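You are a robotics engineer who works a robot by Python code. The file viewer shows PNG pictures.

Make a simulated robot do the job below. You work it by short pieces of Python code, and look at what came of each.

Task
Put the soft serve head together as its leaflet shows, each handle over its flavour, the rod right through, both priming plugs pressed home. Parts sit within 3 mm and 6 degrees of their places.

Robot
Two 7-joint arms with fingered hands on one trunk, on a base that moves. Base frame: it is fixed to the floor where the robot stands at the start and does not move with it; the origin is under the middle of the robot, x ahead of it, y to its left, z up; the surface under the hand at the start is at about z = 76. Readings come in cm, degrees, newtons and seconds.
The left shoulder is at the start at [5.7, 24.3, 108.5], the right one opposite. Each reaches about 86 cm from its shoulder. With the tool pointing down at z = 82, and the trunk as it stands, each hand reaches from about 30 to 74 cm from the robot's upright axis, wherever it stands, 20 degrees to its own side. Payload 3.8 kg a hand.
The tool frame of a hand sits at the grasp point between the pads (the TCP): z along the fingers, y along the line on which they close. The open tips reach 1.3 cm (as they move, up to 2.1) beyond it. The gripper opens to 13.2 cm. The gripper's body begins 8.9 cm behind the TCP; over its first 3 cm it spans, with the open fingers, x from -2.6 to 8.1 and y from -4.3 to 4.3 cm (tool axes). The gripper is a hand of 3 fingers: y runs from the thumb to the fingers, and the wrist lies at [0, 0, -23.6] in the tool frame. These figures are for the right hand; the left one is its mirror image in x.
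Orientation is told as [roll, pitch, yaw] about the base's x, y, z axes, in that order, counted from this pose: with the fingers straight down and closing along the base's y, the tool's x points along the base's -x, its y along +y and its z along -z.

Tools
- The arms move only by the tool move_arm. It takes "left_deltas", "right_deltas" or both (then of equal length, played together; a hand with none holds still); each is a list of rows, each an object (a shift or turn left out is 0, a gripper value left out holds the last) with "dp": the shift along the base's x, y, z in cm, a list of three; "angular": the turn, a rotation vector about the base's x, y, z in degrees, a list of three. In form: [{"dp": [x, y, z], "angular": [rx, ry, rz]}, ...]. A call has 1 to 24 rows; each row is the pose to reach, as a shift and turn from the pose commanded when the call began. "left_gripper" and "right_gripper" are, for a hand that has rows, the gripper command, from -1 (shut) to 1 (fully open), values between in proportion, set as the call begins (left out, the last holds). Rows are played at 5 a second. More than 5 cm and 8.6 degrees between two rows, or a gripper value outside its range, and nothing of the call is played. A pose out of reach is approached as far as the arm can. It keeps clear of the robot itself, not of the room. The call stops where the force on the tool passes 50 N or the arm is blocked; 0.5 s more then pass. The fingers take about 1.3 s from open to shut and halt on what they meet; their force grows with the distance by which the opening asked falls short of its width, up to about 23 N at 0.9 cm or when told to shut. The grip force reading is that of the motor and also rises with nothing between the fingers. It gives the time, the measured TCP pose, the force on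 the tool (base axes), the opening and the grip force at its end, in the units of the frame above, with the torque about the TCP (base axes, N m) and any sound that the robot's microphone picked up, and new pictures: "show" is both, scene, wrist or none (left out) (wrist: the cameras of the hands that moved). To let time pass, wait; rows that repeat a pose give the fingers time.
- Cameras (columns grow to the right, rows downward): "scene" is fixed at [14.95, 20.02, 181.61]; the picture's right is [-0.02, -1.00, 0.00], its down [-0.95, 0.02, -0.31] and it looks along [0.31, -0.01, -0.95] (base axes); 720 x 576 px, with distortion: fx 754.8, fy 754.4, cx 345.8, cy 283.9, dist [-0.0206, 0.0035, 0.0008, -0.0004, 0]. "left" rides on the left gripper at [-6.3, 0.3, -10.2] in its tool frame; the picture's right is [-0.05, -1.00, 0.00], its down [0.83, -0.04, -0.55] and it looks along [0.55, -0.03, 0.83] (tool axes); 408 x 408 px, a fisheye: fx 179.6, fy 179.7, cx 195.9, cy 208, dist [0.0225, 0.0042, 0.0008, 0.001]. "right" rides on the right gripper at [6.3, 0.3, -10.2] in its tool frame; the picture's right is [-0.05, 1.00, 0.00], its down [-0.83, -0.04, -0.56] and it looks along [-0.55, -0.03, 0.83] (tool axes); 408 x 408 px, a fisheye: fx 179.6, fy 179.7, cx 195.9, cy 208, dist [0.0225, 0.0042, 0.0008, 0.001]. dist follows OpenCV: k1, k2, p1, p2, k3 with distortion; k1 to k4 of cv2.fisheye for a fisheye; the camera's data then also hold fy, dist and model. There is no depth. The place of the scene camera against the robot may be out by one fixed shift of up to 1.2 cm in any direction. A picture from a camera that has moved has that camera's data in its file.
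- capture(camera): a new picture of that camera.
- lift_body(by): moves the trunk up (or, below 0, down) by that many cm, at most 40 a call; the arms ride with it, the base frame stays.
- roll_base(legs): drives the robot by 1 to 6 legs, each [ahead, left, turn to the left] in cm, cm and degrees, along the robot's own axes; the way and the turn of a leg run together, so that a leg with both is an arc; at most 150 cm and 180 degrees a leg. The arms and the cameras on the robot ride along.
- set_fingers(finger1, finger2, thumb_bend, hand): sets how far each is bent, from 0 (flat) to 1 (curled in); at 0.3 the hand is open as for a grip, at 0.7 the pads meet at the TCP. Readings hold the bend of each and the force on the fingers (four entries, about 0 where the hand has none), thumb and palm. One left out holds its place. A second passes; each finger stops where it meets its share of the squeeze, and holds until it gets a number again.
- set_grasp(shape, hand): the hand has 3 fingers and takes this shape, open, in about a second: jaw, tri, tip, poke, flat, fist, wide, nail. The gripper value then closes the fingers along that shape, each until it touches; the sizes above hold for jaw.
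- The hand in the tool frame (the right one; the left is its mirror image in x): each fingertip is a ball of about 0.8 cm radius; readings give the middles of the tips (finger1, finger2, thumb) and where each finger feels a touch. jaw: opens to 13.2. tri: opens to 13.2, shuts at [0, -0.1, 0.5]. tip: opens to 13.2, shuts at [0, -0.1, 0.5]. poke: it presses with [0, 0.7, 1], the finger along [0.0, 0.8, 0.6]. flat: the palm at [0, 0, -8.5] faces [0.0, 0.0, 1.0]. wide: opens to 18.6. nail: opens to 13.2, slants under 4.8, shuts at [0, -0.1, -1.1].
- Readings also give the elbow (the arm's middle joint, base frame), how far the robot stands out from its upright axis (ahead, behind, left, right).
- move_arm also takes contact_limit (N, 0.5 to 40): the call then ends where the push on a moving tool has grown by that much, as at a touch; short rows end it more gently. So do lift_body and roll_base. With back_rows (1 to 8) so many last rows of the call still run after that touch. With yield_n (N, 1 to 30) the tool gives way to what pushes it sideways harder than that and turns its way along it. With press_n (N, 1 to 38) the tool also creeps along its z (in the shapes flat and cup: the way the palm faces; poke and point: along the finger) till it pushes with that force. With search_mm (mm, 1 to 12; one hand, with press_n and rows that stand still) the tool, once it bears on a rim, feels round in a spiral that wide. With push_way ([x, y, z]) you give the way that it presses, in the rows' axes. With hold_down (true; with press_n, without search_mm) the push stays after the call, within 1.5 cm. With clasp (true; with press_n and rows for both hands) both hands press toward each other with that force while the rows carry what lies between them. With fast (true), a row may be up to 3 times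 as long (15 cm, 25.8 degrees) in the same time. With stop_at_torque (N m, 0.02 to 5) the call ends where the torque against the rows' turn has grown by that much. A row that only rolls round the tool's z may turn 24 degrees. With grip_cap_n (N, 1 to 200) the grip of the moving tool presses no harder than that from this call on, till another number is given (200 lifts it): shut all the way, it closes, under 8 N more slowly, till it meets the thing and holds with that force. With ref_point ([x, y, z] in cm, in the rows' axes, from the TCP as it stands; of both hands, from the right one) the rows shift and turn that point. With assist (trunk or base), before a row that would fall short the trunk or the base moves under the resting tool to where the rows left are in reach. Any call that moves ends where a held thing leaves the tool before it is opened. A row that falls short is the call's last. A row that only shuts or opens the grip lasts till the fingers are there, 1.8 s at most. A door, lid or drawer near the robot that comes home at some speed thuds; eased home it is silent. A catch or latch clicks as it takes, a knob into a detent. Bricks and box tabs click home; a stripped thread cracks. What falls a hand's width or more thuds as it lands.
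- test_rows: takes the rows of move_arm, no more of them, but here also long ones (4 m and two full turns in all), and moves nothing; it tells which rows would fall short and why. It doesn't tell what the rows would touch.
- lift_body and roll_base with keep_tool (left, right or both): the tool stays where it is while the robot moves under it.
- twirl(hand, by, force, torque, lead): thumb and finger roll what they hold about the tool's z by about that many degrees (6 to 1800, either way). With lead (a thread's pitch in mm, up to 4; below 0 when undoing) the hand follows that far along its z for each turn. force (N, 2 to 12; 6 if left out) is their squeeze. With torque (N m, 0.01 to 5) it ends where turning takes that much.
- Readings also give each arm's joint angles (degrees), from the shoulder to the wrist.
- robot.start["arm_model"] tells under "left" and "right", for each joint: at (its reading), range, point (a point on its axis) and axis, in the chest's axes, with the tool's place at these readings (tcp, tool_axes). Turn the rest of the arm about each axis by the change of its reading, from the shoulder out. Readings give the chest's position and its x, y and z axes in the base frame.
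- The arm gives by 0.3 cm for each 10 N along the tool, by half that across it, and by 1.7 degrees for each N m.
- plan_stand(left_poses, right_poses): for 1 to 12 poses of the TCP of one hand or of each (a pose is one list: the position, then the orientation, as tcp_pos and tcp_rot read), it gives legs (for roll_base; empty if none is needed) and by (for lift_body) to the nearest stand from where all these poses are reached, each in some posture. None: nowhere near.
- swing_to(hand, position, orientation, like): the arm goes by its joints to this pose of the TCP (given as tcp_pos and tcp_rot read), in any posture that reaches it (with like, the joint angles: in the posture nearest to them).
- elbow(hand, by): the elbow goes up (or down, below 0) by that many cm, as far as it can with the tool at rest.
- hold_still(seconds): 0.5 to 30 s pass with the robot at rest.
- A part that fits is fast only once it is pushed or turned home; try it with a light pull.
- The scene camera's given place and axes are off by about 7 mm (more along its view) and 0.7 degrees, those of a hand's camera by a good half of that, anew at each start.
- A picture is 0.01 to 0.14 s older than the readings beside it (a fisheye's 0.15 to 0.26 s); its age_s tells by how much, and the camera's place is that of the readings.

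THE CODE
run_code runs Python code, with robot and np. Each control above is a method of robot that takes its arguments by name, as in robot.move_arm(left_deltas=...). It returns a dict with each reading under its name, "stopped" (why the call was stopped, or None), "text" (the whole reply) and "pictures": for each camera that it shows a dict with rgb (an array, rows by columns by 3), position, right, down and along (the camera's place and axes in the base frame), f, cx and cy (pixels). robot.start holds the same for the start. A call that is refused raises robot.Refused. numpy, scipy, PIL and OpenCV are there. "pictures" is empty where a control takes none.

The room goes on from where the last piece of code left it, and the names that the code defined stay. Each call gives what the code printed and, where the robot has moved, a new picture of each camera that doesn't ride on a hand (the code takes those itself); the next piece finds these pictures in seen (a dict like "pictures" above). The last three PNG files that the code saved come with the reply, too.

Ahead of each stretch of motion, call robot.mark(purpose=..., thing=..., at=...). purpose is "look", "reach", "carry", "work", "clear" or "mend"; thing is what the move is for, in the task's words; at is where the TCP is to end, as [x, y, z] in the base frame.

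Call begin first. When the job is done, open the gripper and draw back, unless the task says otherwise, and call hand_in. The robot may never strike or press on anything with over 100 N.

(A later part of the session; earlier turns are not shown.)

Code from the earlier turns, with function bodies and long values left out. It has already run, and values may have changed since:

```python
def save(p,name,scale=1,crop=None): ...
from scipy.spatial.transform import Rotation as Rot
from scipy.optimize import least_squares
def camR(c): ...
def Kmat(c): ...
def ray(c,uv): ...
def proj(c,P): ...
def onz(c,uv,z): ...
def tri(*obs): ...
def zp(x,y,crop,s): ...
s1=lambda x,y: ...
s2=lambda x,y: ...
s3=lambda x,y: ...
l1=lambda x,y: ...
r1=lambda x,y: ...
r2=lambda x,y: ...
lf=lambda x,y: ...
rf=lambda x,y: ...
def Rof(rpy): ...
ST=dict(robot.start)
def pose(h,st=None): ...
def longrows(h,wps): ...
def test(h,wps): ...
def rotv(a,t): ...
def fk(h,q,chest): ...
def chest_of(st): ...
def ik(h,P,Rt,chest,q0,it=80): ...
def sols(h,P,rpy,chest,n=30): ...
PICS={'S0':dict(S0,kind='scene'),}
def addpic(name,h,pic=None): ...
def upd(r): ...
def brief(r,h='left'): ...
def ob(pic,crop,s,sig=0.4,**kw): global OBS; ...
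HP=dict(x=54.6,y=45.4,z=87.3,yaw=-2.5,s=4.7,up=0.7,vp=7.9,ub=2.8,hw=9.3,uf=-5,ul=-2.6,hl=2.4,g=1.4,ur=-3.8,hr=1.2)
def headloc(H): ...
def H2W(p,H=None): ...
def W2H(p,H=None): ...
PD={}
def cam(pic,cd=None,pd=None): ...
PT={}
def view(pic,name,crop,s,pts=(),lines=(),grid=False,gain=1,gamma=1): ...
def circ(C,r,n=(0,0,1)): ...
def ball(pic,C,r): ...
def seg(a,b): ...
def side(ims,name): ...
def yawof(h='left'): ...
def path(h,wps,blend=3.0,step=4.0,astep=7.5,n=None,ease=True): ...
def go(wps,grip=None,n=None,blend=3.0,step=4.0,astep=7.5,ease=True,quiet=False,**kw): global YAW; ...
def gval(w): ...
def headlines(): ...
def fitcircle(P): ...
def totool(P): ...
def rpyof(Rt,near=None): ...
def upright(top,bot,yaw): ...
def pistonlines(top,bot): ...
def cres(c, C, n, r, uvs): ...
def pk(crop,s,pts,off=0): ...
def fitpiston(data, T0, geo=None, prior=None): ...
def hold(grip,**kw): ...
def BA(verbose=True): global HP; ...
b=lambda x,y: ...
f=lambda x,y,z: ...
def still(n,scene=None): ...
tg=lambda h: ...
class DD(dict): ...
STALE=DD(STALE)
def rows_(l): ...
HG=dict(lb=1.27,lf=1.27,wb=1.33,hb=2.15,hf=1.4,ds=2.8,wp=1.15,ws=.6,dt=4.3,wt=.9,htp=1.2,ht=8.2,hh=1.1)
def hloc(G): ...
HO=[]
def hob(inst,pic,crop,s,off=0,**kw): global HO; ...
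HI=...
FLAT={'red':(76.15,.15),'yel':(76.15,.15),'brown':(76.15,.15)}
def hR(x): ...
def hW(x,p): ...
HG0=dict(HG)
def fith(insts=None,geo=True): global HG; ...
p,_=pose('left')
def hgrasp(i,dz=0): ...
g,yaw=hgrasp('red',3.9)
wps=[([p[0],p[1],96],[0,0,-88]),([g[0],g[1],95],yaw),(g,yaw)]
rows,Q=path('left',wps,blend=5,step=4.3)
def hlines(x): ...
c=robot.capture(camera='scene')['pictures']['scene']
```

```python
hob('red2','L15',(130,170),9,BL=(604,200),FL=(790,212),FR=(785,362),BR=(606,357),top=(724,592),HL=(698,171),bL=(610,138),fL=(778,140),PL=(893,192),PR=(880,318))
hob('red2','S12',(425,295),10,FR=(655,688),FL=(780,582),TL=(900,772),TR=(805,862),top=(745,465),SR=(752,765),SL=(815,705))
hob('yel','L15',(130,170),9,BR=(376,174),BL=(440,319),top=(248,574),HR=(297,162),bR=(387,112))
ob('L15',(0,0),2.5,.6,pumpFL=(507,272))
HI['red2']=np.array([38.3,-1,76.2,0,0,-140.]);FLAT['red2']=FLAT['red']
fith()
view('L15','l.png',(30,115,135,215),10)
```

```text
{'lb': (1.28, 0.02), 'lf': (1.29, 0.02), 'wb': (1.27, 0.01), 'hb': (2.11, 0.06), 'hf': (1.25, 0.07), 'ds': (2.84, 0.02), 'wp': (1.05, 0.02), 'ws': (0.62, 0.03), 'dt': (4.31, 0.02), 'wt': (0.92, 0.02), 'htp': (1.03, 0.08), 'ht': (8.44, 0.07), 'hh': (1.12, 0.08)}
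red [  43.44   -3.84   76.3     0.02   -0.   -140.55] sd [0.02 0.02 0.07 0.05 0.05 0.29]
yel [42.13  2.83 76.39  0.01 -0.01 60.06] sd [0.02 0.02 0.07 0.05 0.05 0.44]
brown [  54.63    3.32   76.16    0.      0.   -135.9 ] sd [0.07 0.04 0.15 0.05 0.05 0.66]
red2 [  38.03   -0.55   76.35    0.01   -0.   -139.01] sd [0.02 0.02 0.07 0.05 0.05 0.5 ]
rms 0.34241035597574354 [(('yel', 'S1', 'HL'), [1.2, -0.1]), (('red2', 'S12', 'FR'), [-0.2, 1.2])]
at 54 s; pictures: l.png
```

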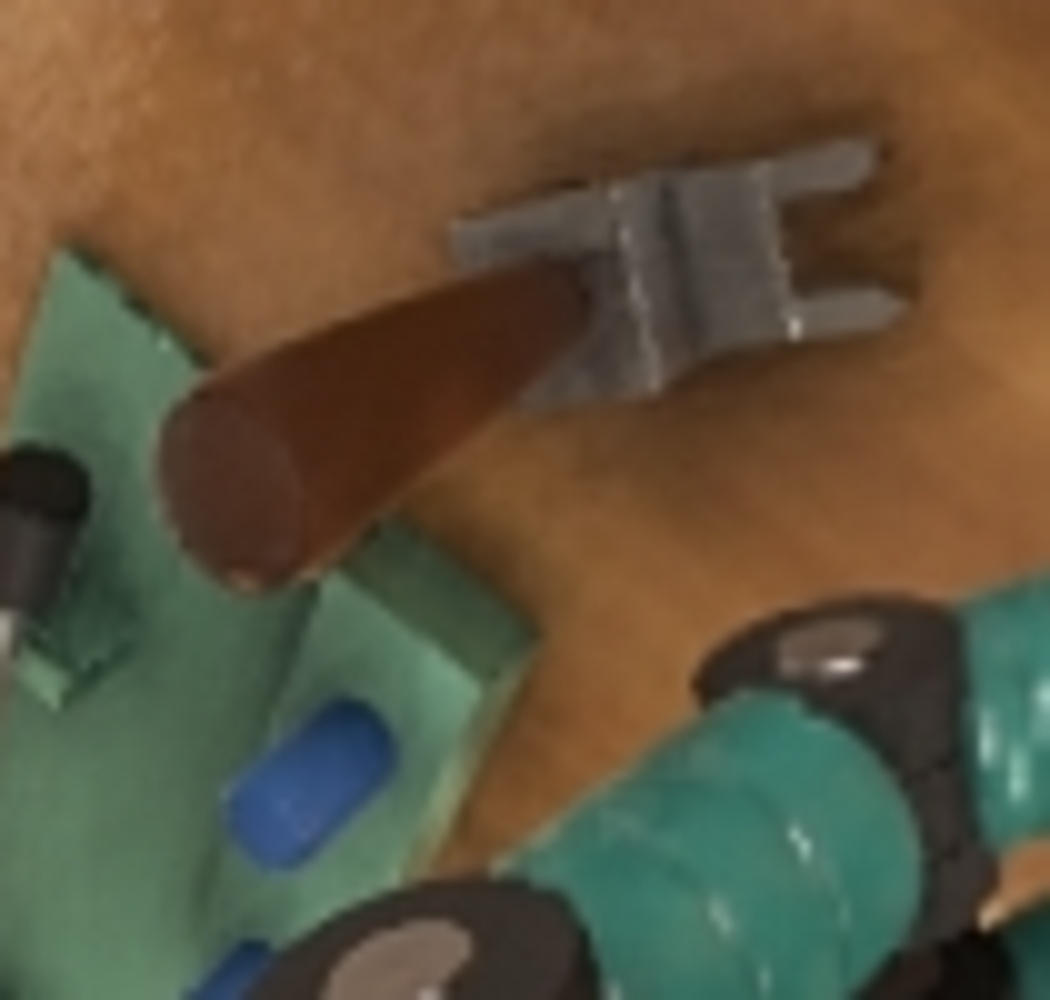

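```python
hob('brown','L15',(30,115),10,BL=(450,224),FL=(615,186),FR=(660,392),PL=(765,165),PR=(797,337),TL=(881,150),TR=(912,303),top=(228,490))
fith()
def hgrasp(i,yaw,dz=0): return hW(HI[i],[0,0,HG['ht']])-Rof([0,0,yaw])@[0.05,.38,-.8]+[0,0,dz]
g=hgrasp('red2',10,3.5);print(g)
robot.mark(purpose='reach',thing='red handle',at=[float(v) for v in hgrasp('red2',10)])
r=go([(g,10)])
still('L16','S13')
view('L16','l.png',(140,110,260,230),9,[],hlines(HI['red2']))
```

```text
{'lb': (1.28, 0.02), 'lf': (1.28, 0.02), 'wb': (1.27, 0.01), 'hb': (2.14, 0.06), 'hf': (1.27, 0.07), 'ds': (2.83, 0.02), 'wp': (1.06, 0.02), 'ws': (0.62, 0.03), 'dt': (4.31, 0.02), 'wt': (0.93, 0.02), 'htp': (1.03, 0.08), 'ht': (8.45, 0.06), 'hh': (1.14, 0.08)}
red [  43.44   -3.84   76.28    0.01   -0.   -140.58] sd [0.02 0.02 0.06 0.05 0.05 0.29]
yel [42.13  2.83 76.36  0.01 -0.01 60.03] sd [0.02 0.02 0.07 0.05 0.05 0.43]
brown [  54.55    3.36   76.35    0.01    0.   -135.68] sd [0.02 0.02 0.07 0.05 0.05 0.39]
red2 [  38.03   -0.55   76.33    0.01   -0.   -138.99] sd [0.02 0.02 0.07 0.05 0.05 0.49]
rms 0.34076109600507587 [(('yel', 'S1', 'HL'), [1.2, -0.1]), (('red2', 'S12', 'FR'), [-0.2, 1.2])]
[38.14 -0.92 87.48]
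stopped None | t 56.2
  tcp_pos [38.23, -0.9, 87.42]
  tcp_rot [-0.1, 0.0, 10.0]
  wrist_force [0.6, -0.1, -0.6]
  torque [-0.04, -0.02, 0.02]
  grip_width 4.65
  gripper_force 0.0
  finger forces [0.1, 0.0, 0.0, 0.0, 0.0, 0.0]
  fingertips [[-1.28, 3.08, 0.51], [1.13, 3.08, 0.5], [0.01, -3.15, 0.39]]
  joint angles [107.8, 38.3, -69.7, 114.5, -90.1, 93.0, 19.5]
  > left joints allow a turn about the tool's z of: [190.0, -150.0]
at 57 s; pictures: scene, l.png
```

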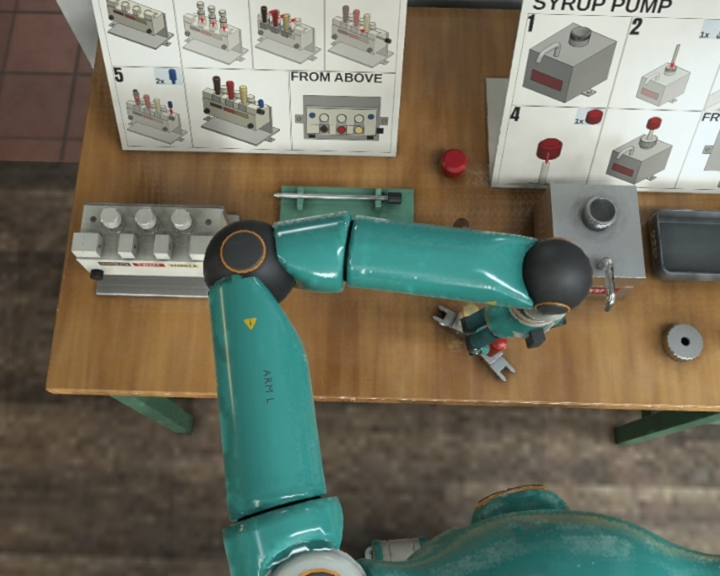

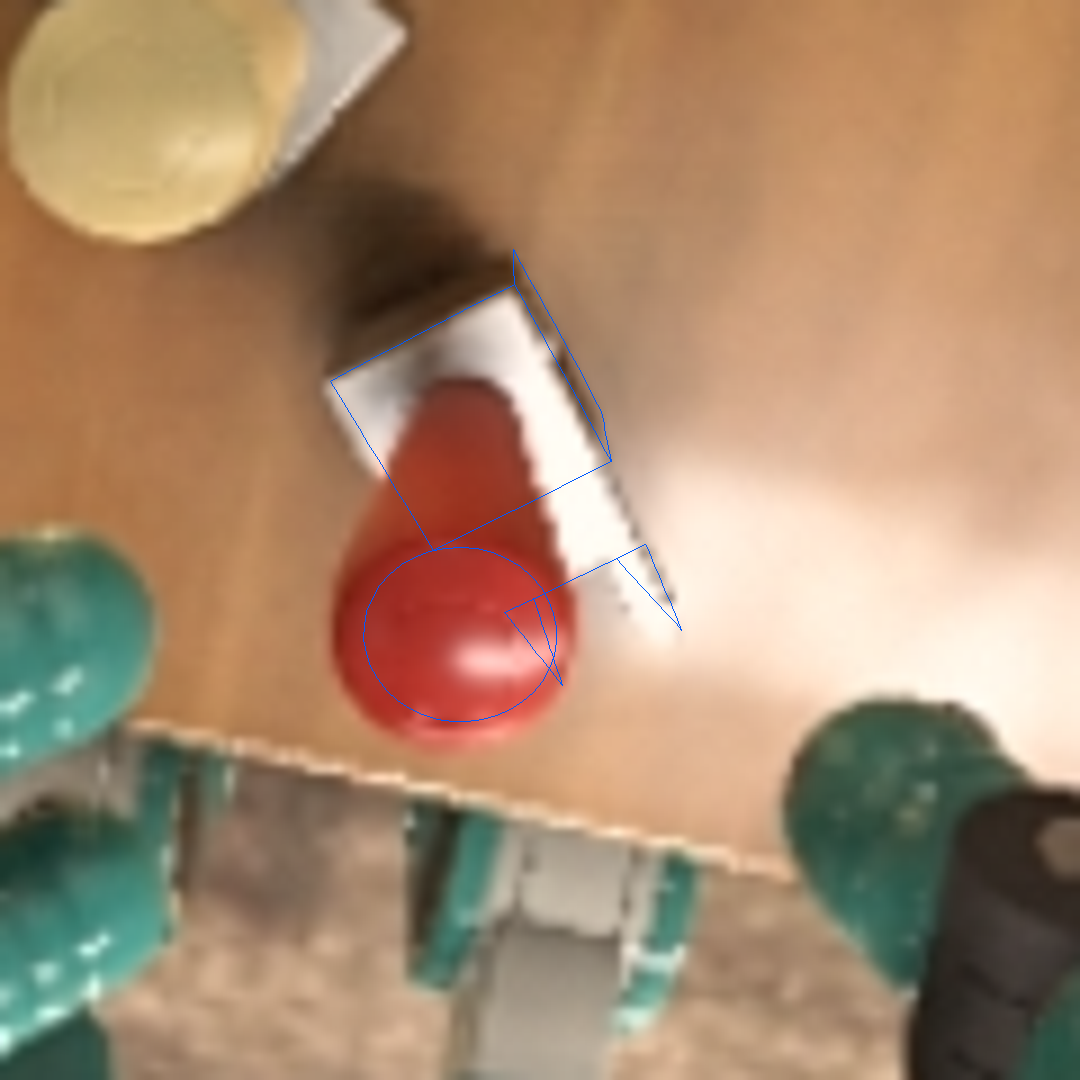

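```python
g=hgrasp('red2',10)+Rof([0,0,10])@[.1,.04,0]
r=go([(g,10)],step=2.5,quiet=True)
r=hold(-1);brief(r);print(fitcircle(ST['left_touch']))
still('L17','S14');print(ST['left_fingertips'],ST['left_gripper_force'])
view('L17','l.png',(140,110,260,230),9,[],hlines(HI['red2']));view('S14','s.png',(450,310,540,390),10,[],hlines(HI['red2']))
```

```text
stopped None | t 59.5
  tcp_pos [37.98, -0.74, 83.92]
  tcp_rot [-0.1, 0.0, 9.9]
  wrist_force [-0.2, 0.1, 0.2]
  torque [-0.02, 0.0, -0.04]
  grip_width 1.44
  gripper_force 22.7
  finger forces [5.1, 6.1, 0.0, 0.0, 11.3, 0.1]
  fingertips [[-1.17, 1.71, 0.52], [1.29, 1.51, 0.48], [-0.05, -1.4, 0.46]]
  joint angles [104.7, 37.4, -72.5, 114.6, -94.5, 90.8, 19.5]
  > left_mean force: [0.15, 0.18, -0.12]
  > left_touch: [[-0.79, 1.26, 0.37], [0.81, 0.95, 0.3], [0.02, -0.76, 0.26]]
  > right_mean force: [-0.06, 0.16, -0.2]
  > left joints allow a turn about the tool's z of: [190.0, -150.0]
(array([-0.14,  0.35]), np.float64(1.120669686891306))
[[-1.21, 1.66, 0.51], [1.16, 1.42, 0.5], [-0.01, -1.29, 0.27]] 22.6
at 60 s; pictures: scene, l.png, s.png
```

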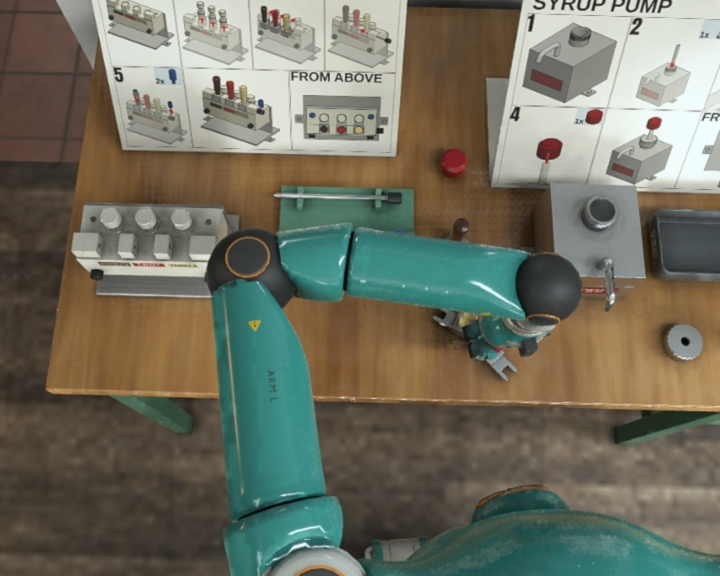

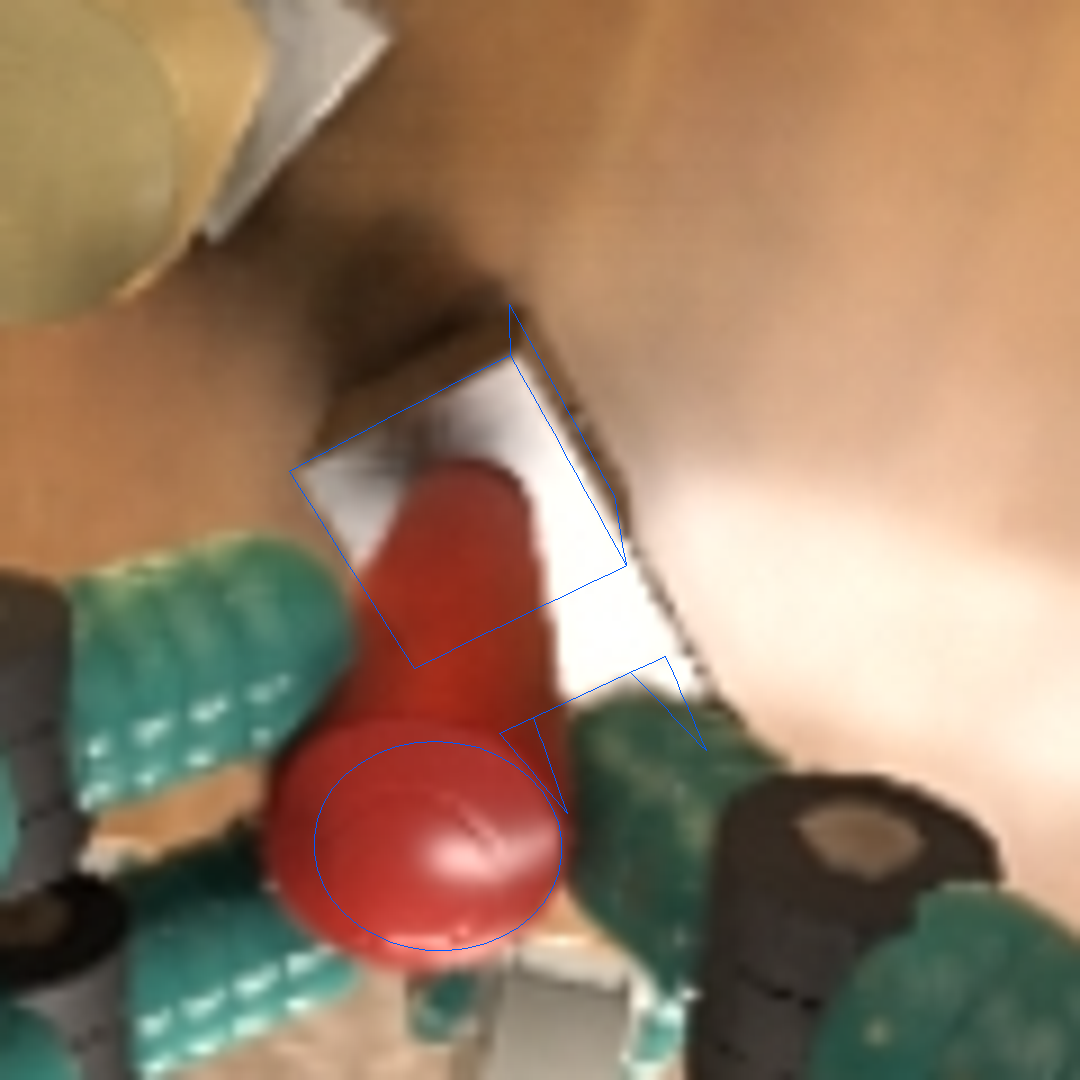

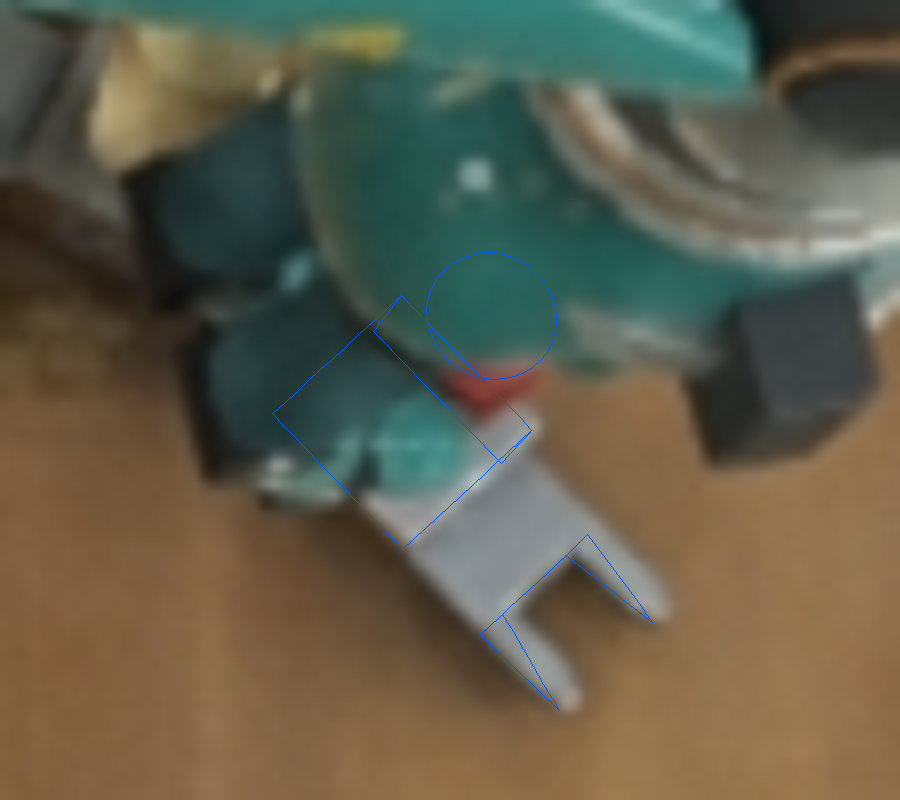

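```python
hob('rg','L17',(140,110),9,BR=(297,470),BL=(519,353),top=(415,858),bL=(520,305),HL=(580,418))
hob('rg','S14',(450,310),10,TL=(667,615),TR=(573,708),FL=(540,425),FR=(412,542),SL=(578,553),SR=(515,610))
HI['rg']=HI['red2'].copy();fith(['rg'],False)
def inhand(x):
    p,Rt=pose('left');return Rt.T@(x[:3]-p),Rt.T@hR(x)
def hpose(ih,u,v,h,near,pitch=0):
    Ro=rotv([0,0,1],np.radians(HP['yaw']))@rotv([0,1,0],np.radians(pitch));Rt=Ro@ih[1].T;return H2W([u,v,h])-Rt@ih[0],rpyof(Rt,near)
IH=inhand(HI['rg']);print(IH)
tgt,e=hpose(IH,-9.6,0,.5,147);print(tgt,e)
p,_=pose('left')
wps=[([p[0],p[1],96.5],10),([tgt[0]-3,tgt[1]-5,97.5],[e[0],e[1],e[2]-8]),(tgt,e)]
rows,Q=path('left',wps,blend=2,step=4.4,astep=8.2);print(len(rows),Q[:6],Q[-6:]);print(robot.test_rows(left_deltas=rows)['text'])
```

```text
rg [  38.1    -0.72   76.3    -2.05   -1.26 -137.98] sd [0.02 0.02 0.09 0.23 0.5  0.54]
rms 0.37520405759128755 [(('rg', 'L17', 'HL'), [-0.2, 1.3])]
(array([-0.14,  0.02,  7.61]), array([[ 0.85, -0.53,  0.02],
       [-0.53, -0.85,  0.04],
       [-0.01, -0.04, -1.  ]]))
[44.23 45.94 95.92] [  2.14   0.89 145.83]
22 [[37.97 -0.75 85.99 -0.08  0.    9.92]
 [37.97 -0.75 90.15 -0.05  0.    9.95]
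 [37.97 -0.75 94.3  -0.02  0.    9.98]
 [38.12  1.15 96.54  0.1   0.04 15.84]
 [38.32  3.68 96.61  0.23  0.09 23.58]
 [38.51  6.21 96.67  0.36  0.15 31.33]] [[ 40.69  34.    97.33   1.78   0.74 116.55]
 [ 40.89  36.53  97.39   1.91   0.79 124.29]
 [ 41.09  39.05  97.45   2.04   0.85 132.04]
 [ 41.98  42.15  97.11   2.13   0.89 139.7 ]
 [ 43.51  44.74  96.3    2.14   0.89 143.9 ]
 [ 44.23  45.94  95.92   2.14   0.89 145.83]]
every row is in reach
left fingertips at the last pose, as now bent (base frame): [[42.3, 45.1, 95.6], [44.4, 43.9, 95.6], [44.9, 46.9, 95.7]]
at 60 s; pictures: scene
```

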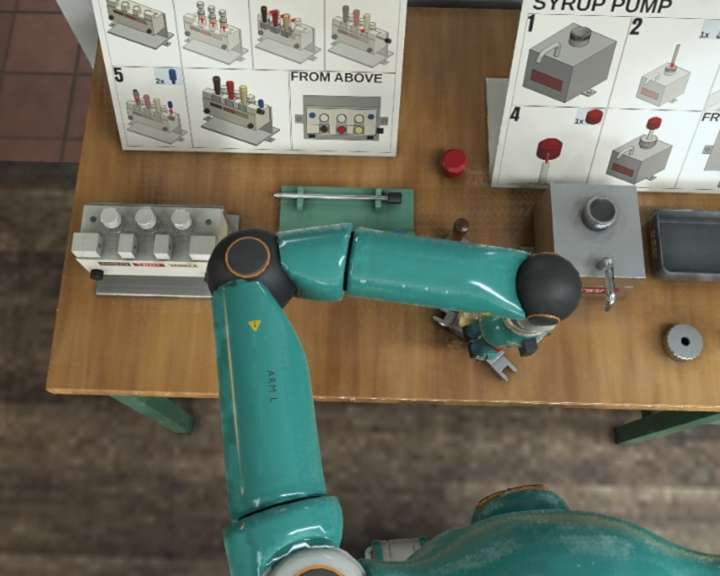

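```python
robot.mark(purpose='carry',thing='red handle onto the middle piston (twist)',at=[float(v) for v in hpose(IH,-3.42,0,0,147)[0]])
r=go(wps,blend=2,step=4.4,astep=8.2)
still('L18','S15')
def hnow(ih):
    p,Rt=pose('left');Ro=Rt@ih[1];yaw=np.degrees(np.arctan2(Ro[1,0],Ro[0,0]));t=Rot.from_matrix(Ro@rotv([0,0,1],np.radians(-yaw))).as_rotvec(degrees=True)
    return np.r_[p+Rt@ih[0],t[0],t[1],yaw+t[2]]
x=hnow(IH);print(x)
view('L18','l.png',(140,120,330,280),6,[],hlines(x)+headlines());view('L18','l2.png',(140,120,330,280),6,gamma=1.3);view('S15','s.png',(70,200,230,320),7)
```

```text
stopped None | t 64.8
  tcp_pos [44.07, 45.83, 95.73]
  tcp_rot [2.0, 0.7, 146.1]
  wrist_force [1.1, -0.1, -0.5]
  torque [-0.06, 0.03, 0.02]
  grip_width 1.44
  gripper_force 23.1
  finger forces [11.2, 11.5, 0.0, 0.0, 20.1, 0.0]
  fingertips [[-1.21, 1.66, 0.51], [1.16, 1.42, 0.5], [-0.01, -1.29, 0.27]]
  joint angles [91.1, 106.1, -61.8, 100.8, -72.3, 90.5, 75.7]
  > left_touch: [[-0.76, 1.33, 0.37], [0.78, 1.0, 0.42], [0.03, -0.68, 0.31]]
  > left joints allow a turn about the tool's z of: [240.0, -90.0]
[43.88 45.59 88.14  0.3   0.02 -1.99]
at 65 s; pictures: scene, l.png, l2.png, s.png
```

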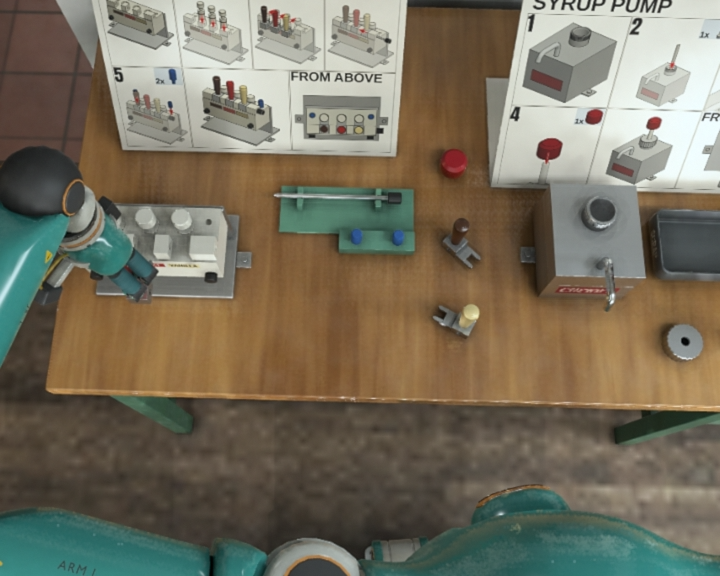

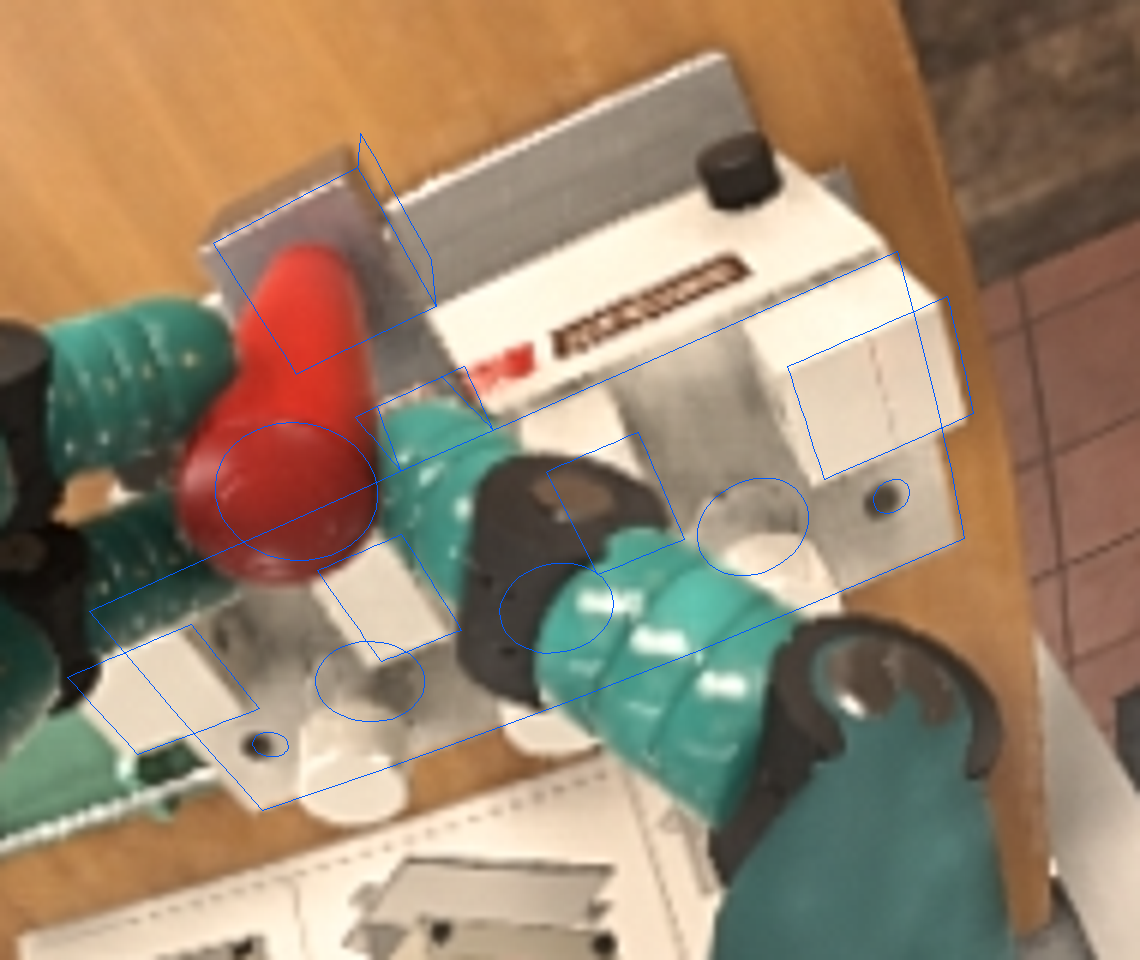

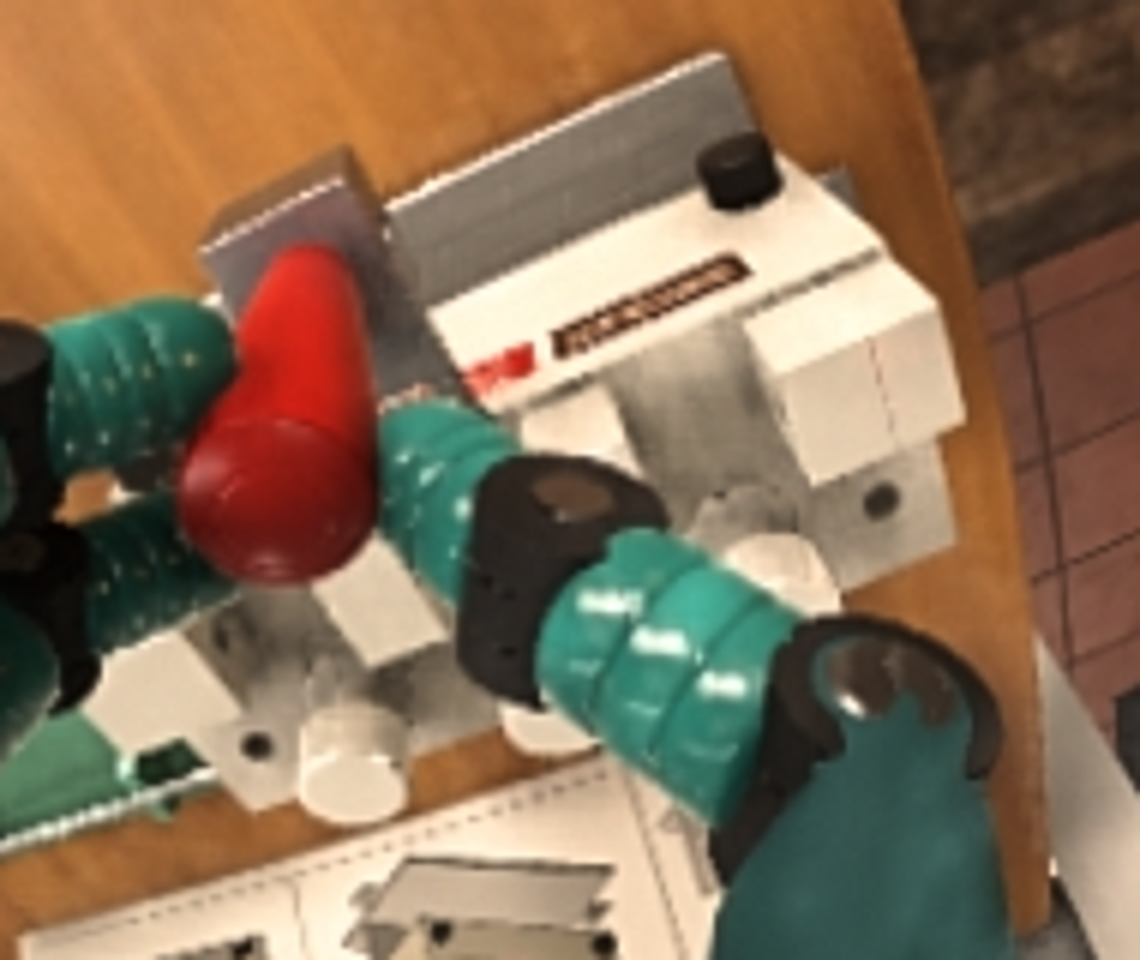

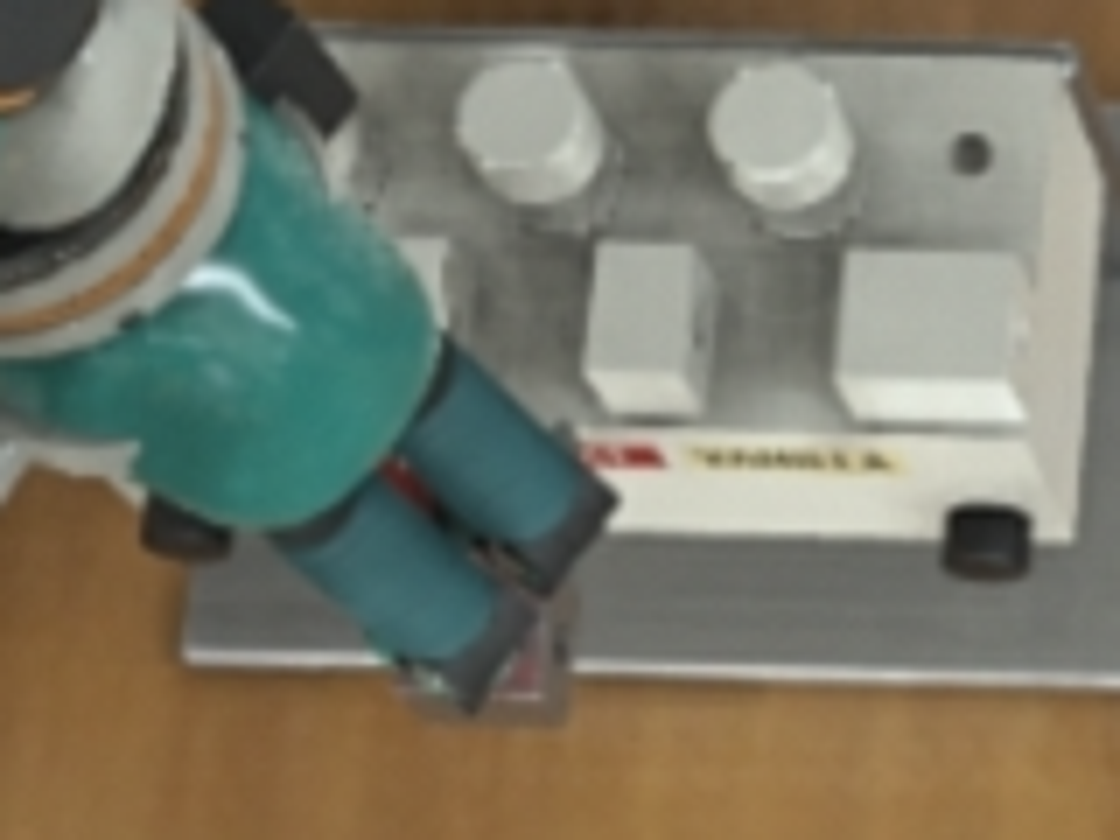

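```python
for n,c in PICS.items():
    if c['kind']=='left':
        p,Rt=c['tcp'];print(n,(c['position']-p)@Rt,np.round(camR(c)[2]@Rt,4),np.round(camR(c)[0]@Rt,4))
side([view('L17',None,(165,135,225,225),10,gamma=1.3),view('L18',None,(165,135,225,225),10,gamma=1.3)],'l.png')
view('S15','s.png',(115,250,170,312),14,gain=1.5)
```

```text
L0 [ -6.36   0.34 -10.13] [ 0.55 -0.03  0.83] [-0.05 -1.    0.  ]
L1 [ -6.23   0.44 -10.15] [ 0.55 -0.03  0.83] [-0.05 -1.    0.  ]
L2 [ -6.16   0.46 -10.17] [ 0.56 -0.03  0.83] [-0.05 -1.   -0.  ]
L3 [ -6.19   0.3  -10.14] [ 0.55 -0.03  0.83] [-0.05 -1.    0.  ]
L4 [ -6.46   0.33 -10.13] [ 0.56 -0.03  0.83] [-0.05 -1.   -0.  ]
L5 [ -6.36   0.45 -10.27] [ 0.55 -0.03  0.83] [-0.05 -1.    0.  ]
L6 [ -6.3    0.5  -10.21] [ 0.56 -0.03  0.83] [-0.05 -1.    0.  ]
L7 [ -6.19   0.46 -10.28] [ 0.55 -0.03  0.83] [-0.05 -1.    0.  ]
L8 [ -6.13   0.39 -10.12] [ 0.55 -0.03  0.83] [-0.05 -1.    0.  ]
L8b [ -6.13   0.39 -10.13] [ 0.55 -0.03  0.83] [-0.05 -1.   -0.  ]
L9 [ -6.2    0.45 -10.17] [ 0.55 -0.03  0.83] [-0.05 -1.   -0.  ]
L10 [ -6.18   0.36 -10.14] [ 0.55 -0.03  0.83] [-0.05 -1.   -0.  ]
L11 [ -6.31   0.28 -10.19] [ 0.55 -0.03  0.83] [-0.05 -1.    0.  ]
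L12 [ -6.24   0.19 -10.26] [ 0.55 -0.03  0.83] [-0.05 -1.   -0.  ]
L13 [ -6.2    0.19 -10.23] [ 0.56 -0.03  0.83] [-0.05 -1.    0.  ]
L14 [ -6.25   0.43 -10.13] [ 0.56 -0.03  0.83] [-0.05 -1.    0.  ]
L15 [ -6.29   0.36 -10.19] [ 0.56 -0.03  0.83] [-0.05 -1.   -0.  ]
L16 [ -6.23   0.49 -10.3 ] [ 0.55 -0.03  0.83] [-0.05 -1.   -0.  ]
L17 [ -6.39   0.2  -10.19] [ 0.56 -0.03  0.83] [-0.05 -1.   -0.  ]
L18 [ -6.27   0.38 -10.37] [ 0.55 -0.03  0.83] [-0.05 -1.   -0.  ]
at 65 s; pictures: l.png, s.png
```

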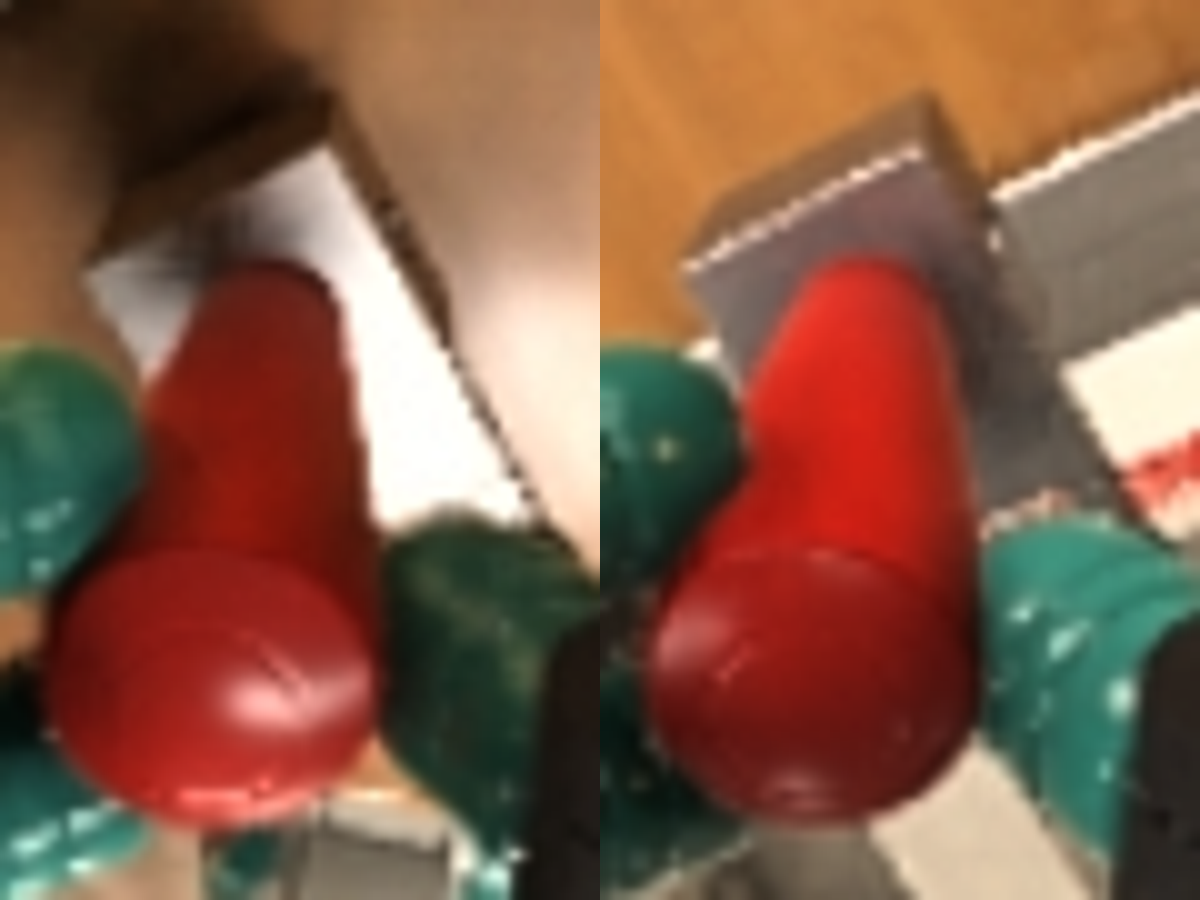

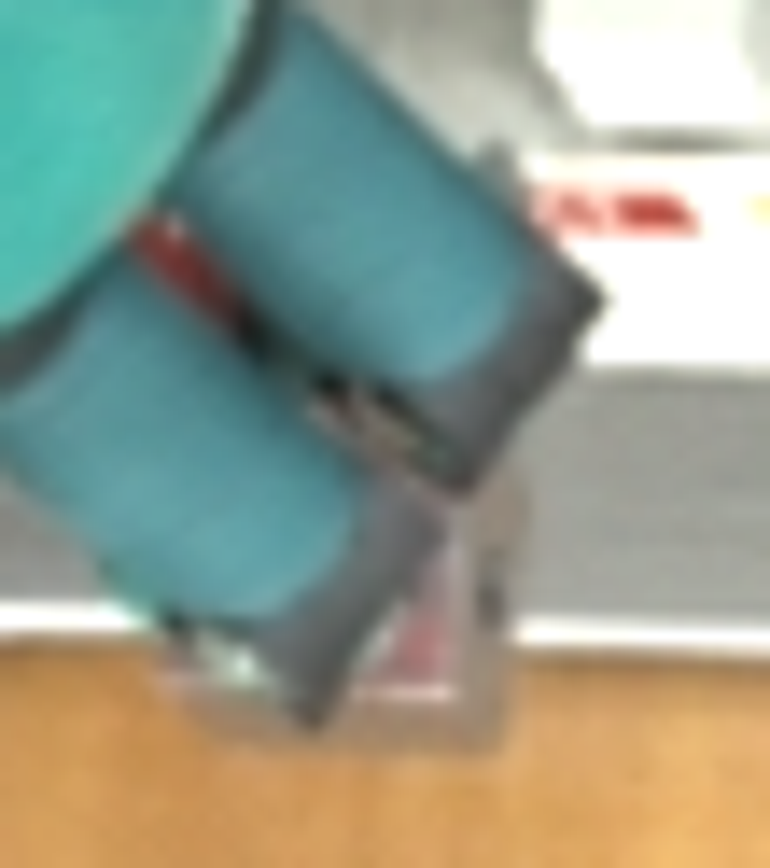

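```python
LP=[c for n,c in PICS.items() if c['kind']=='left']
MNT=np.mean([(c['position']-c['tcp'][0])@c['tcp'][1] for c in LP],0)
MR=Rot.from_matrix([c['tcp'][1].T@camR(c).T for c in LP]).mean().as_matrix()  # cam axes in tool
print(MNT,np.std([Rot.from_matrix(MR.T@c['tcp'][1].T@camR(c).T).as_rotvec(degrees=True) for c in LP],0))
def avgpic(c):
    if c.get('avg'): return
    p,Rt=c['tcp'];Rc=Rot.from_matrix([camR(c).T,Rt@MR]).mean().as_matrix()
    c['position']=(c['position']+p+Rt@MNT)/2;c['right'],c['down'],c['along']=Rc.T;c['avg']=True
for c in LP: avgpic(c)
def still(n,scene=None):
    upd(robot.hold_still(seconds=0.5));avgpic(addpic(n,'left'))
    if scene: addpic(scene,'scene')
def toolpose(n):
    c=cam(PICS[n],np.zeros(6),PD.get(n));Rt=camR(c).T@MR.T;return c['position']-Rt@MNT,Rt
def settool(n):
    p,Rt=toolpose(n);print('tool by picture',p,rpyof(Rt),'read',ST['left_tcp_pos'],ST['left_tcp_rot']);ST['left_tcp_pos']=p.tolist();ST['left_tcp_rot']=rpyof(Rt).tolist()
class DD(dict):
    def get(s,k,d=None): return np.maximum(dict.get(s,k,[0,0,0]),.06)
STALE=DD(STALE)
ob('L18',(140,120),6,pl=(881,501),pr=(257,745),l0FL=(937,303),l0BL=(965,419),l0BR=(815,484),l0FR=(778,375),TBL=(954,544),TBR=(254,812),l2BR=(372,667),l2BL=(448,636),l3BL=(243,712),l3FL=(178,632),b0FR=(742,322),TFL=(887,256))
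BA()
settool('L18')
hob('rh','L18',(165,135),10,600,BR=(683,270),BL=(924,150),bL=(930,92),top=(812,688),HL=(985,205))
hob('rh','S15',(115,250),14,BR=(457,693),bR=(500,757),TR=(497,138),HR=(490,603),BL=(158,682))
HI['rh']=x.copy();fith(['rh'],False)
print('in head',W2H(HI['rh'][:3]),HI['rh'][3:5],HI['rh'][5]-HP['yaw'])
p_,R_=toolpose('L17');fith(['rg'],False);print('earlier in hand',R_.T@(HI['rg'][:3]-p_),'\n',R_.T@hR(HI['rg']),'\nnow',*inhand(HI['rh']))
view('L18','l.png',(150,130,250,230),10,[],hlines(HI['rh']))
```

```text
[ -6.25   0.37 -10.2 ] [0.08 0.08 0.06]
{'x': 53.66, 'y': 45.26, 'z': 87.78, 'yaw': -2.08, 's': 4.6, 'up': 0.7, 'vp': 7.7, 'ub': 2.7, 'hw': 9.17, 'uf': -4.69, 'ul': -2.15, 'hl': 2.18, 'g': 1.42, 'ur': -3.42, 'hr': 1.12} sd [0.03 0.03 0.14 0.09]
[ 0.26  0.19  0.21 -0.24 -0.21  0.06] [0.04 0.08 0.11 0.08 0.07 0.09] [-0.07 -0.    0.66 -0.27  0.09 -0.55]
rms 0.3366984157716282 [('L0', 'l0FR', [-1.3, -1.0]), ('L0', 'l1FL', [-0.2, -1.0]), ('L1', 'l0FR', [-0.2, -1.5]), ('L1', 'l1FR', [-1.1, -0.2]), ('L1', 'plug2', [1.1, 0.1]), ('L2', 'l3FL', [-0.1, 1.0]), ('L3', 'b1FR', [1.4, -0.2]), ('R0', 'pA', [0.4, 1.1]), ('R0', 'plug1', [-0.4, 1.0]), ('S2', 'pA2', [1.1, -0.1])]
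{'pA': [43.19, 43.79, 84.6], 'tabc': [33.76, 61.52, 75.62], 'trayBL': [64.46, 28.83, 76.65], 'trayFL': [57.07, 29.03, 76.56], 'rodtip': [62.11, 29.72, 78.56], 'plateFR': [46.94, 35.6, 76.51], 'plug1': [55.16, 17.68, 80.42], 'plug2': [54.87, 11.68, 80.47], 'knob': [61.46, 11.9, 78.55], 'pC': [34.78, -9.89, 84.63], 'brown': [54.89, 3.16, 83.82], 'red': [43.44, -4.01, 84.44], 'yel': [42.18, 2.7, 84.49], 'pA2': [43.08, 43.63, 84.57], 'plateBR': [59.72, 35.14, 76.68], 'trayBR': [63.77, 8.79, 76.52], 'pB': [65.45, 35.19, 84.68], 'pumpFL': [46.52, -8.56, 86.34]}
{'L0': [-0.03, 0.05, 0.01], 'L1': [-0.05, 0.02, 0.06], 'L10': [-0.0, -0.06, 0.0], 'L12': [-0.04, -0.05, 0.04], 'L13': [0.1, 0.01, -0.03], 'L15': [0.03, 0.01, -0.0], 'L18': [0.03, 0.06, -0.0], 'L2': [0.02, 0.02, 0.05], 'L3': [0.11, -0.04, -0.06], 'L4': [-0.02, -0.05, -0.0], 'L5': [-0.02, -0.01, -0.05], 'L6': [-0.06, 0.04, 0.25], 'L8b': [-0.06, -0.01, 0.01], 'R0': [-0.03, 0.01, -0.01], 'R1': [0.03, 0.3, 0.04]}
tool by picture [44.1  45.87 95.84] [  1.85   0.72 146.05] read [44.07, 45.79, 95.75] [1.9, 0.7, 145.9]
rh [43.91 45.52 88.29 -0.4  -0.8  -1.87] sd [0.03 0.02 0.08 0.39 0.32 0.58]
rms 0.6895591235083529 [(('rh', 'L18', 'BL'), [-0.0, -1.0]), (('rh', 'L18', 'HL'), [0.7, 2.2]), (('rh', 'S15', 'HR'), [-0.1, -1.1])]
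in head [-9.75 -0.09  0.51] [-0.4 -0.8] 0.20831838917713674
rg [  38.06   -0.77   76.23   -2.39   -1.21 -136.89] sd [0.02 0.02 0.09 0.24 0.52 0.58]
rms 0.5004355091618646 [(('rg', 'L17', 'HL'), [0.2, 1.3])]
earlier in hand [-0.02  0.09  7.68] 
 [[ 0.84 -0.55  0.01]
 [-0.55 -0.84  0.04]
 [-0.01 -0.04 -1.  ]] 
now [-0.06  0.16  7.55] [[ 0.85 -0.53 -0.  ]
 [-0.53 -0.85  0.03]
 [-0.02 -0.03 -1.  ]]
at 65 s; pictures: l.png
```

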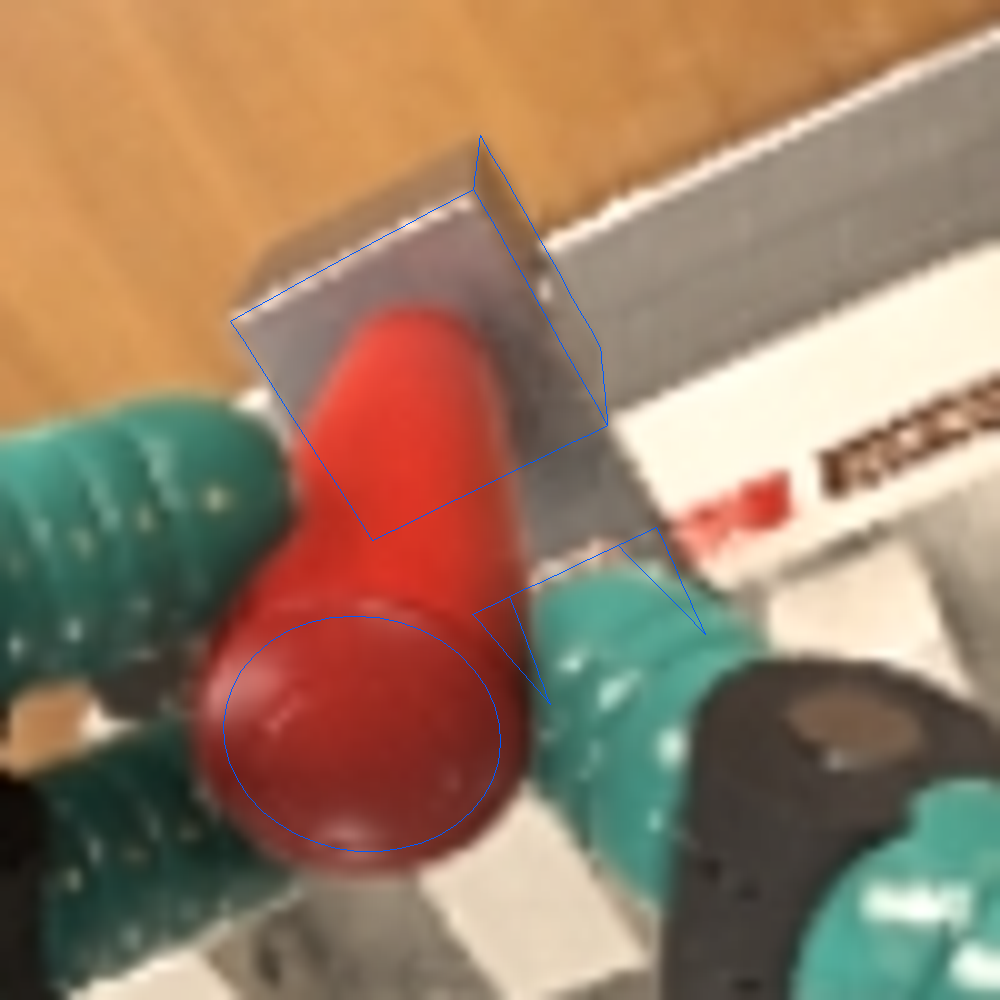

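```python
pB=PT['pB']
for nm,pts in dict(bodytop=[(345,150),(322,200),(322,260),(345,320)],headbot=[(430,150),(412,200),(412,260),(430,310)]).items():
    uv=pk((295,50),11,pts);r_=least_squares(lambda d:cres(cam('L5'),pB-[0,0,d[0]],np.array([0,0,1.]),1.18,uv),[2.5]);print(nm,r_.x,3.27-r_.x,r_.fun)
view('L5','l.png',(295,50,365,95),14,[],[circ(pB-[0,0,d],1.18) for d in(0,1.7,3.3)])
```

```text
bodytop [2.88] [0.39] [-0.01 -0.18 -0.07  0.32]
headbot [1.43] [1.84] [ 0.01 -0.16  0.03  0.15]
at 65 s; pictures: l.png
```

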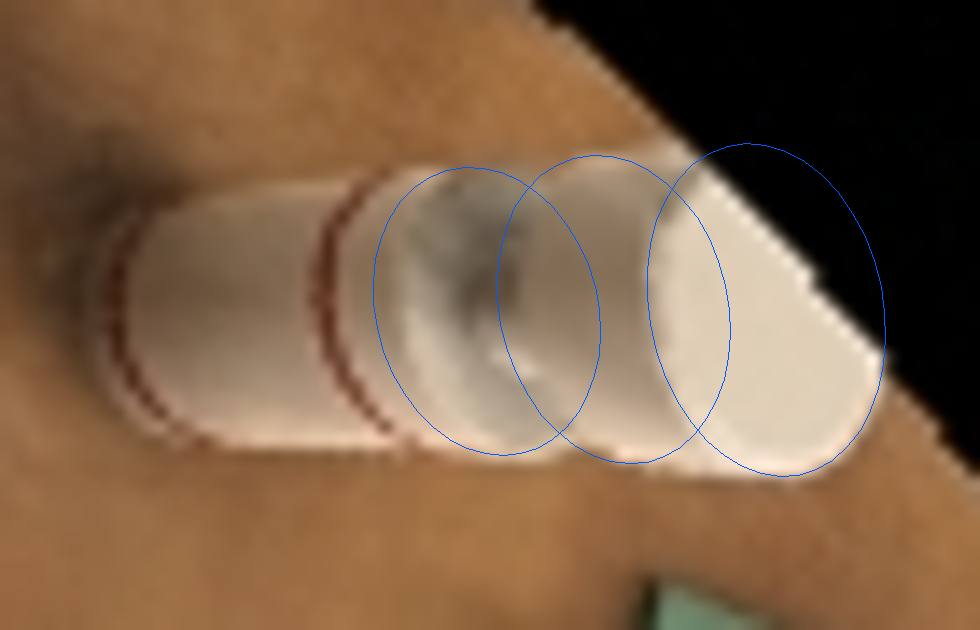

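```python
IH=inhand(HI['rh']);IH=(IH[0]+[0,0,.07],IH[1])
wps=[hpose(IH,-8.6,0,.18,147),hpose(IH,-3.1,0,.18,147)];print(wps)
r=go(wps,blend=.3,step=.6,astep=1.5,contact_limit=2.5)
print(W2H(hnow(IH)[:3]))
still('L19','S16');x=hnow(IH)
view('L19','l.png',(130,100,300,250),7,gamma=1.3);view('S16','s.png',(70,190,230,300),7)
```

```text
[(array([45.36, 45.87, 95.57]), array([  1.96,  -0.17, 145.84])), (array([50.86, 45.67, 95.57]), array([  1.96,  -0.17, 145.84]))]
stopped None | t 68.6
  tcp_pos [50.9, 45.67, 95.67]
  tcp_rot [2.3, 0.3, 146.0]
  wrist_force [-0.6, 0.3, -0.2]
  torque [-0.01, 0.09, 0.02]
  grip_width 1.48
  gripper_force 23.3
  finger forces [12.0, 11.4, 0.0, 0.1, 19.7, 0.0]
  fingertips [[-1.23, 1.58, 0.36], [1.16, 1.42, 0.5], [-0.01, -1.29, 0.27]]
  joint angles [97.7, 93.1, -65.1, 84.8, -77.3, 95.4, 72.8]
  > left_touch: [[-0.83, 1.15, 0.41], [0.86, 1.02, 0.46], [0.02, -0.8, 0.25]]
  > left joints allow a turn about the tool's z of: [240.0, -100.0]
[-3.03 -0.07  0.28]
at 69 s; pictures: scene, l.png, s.png
```

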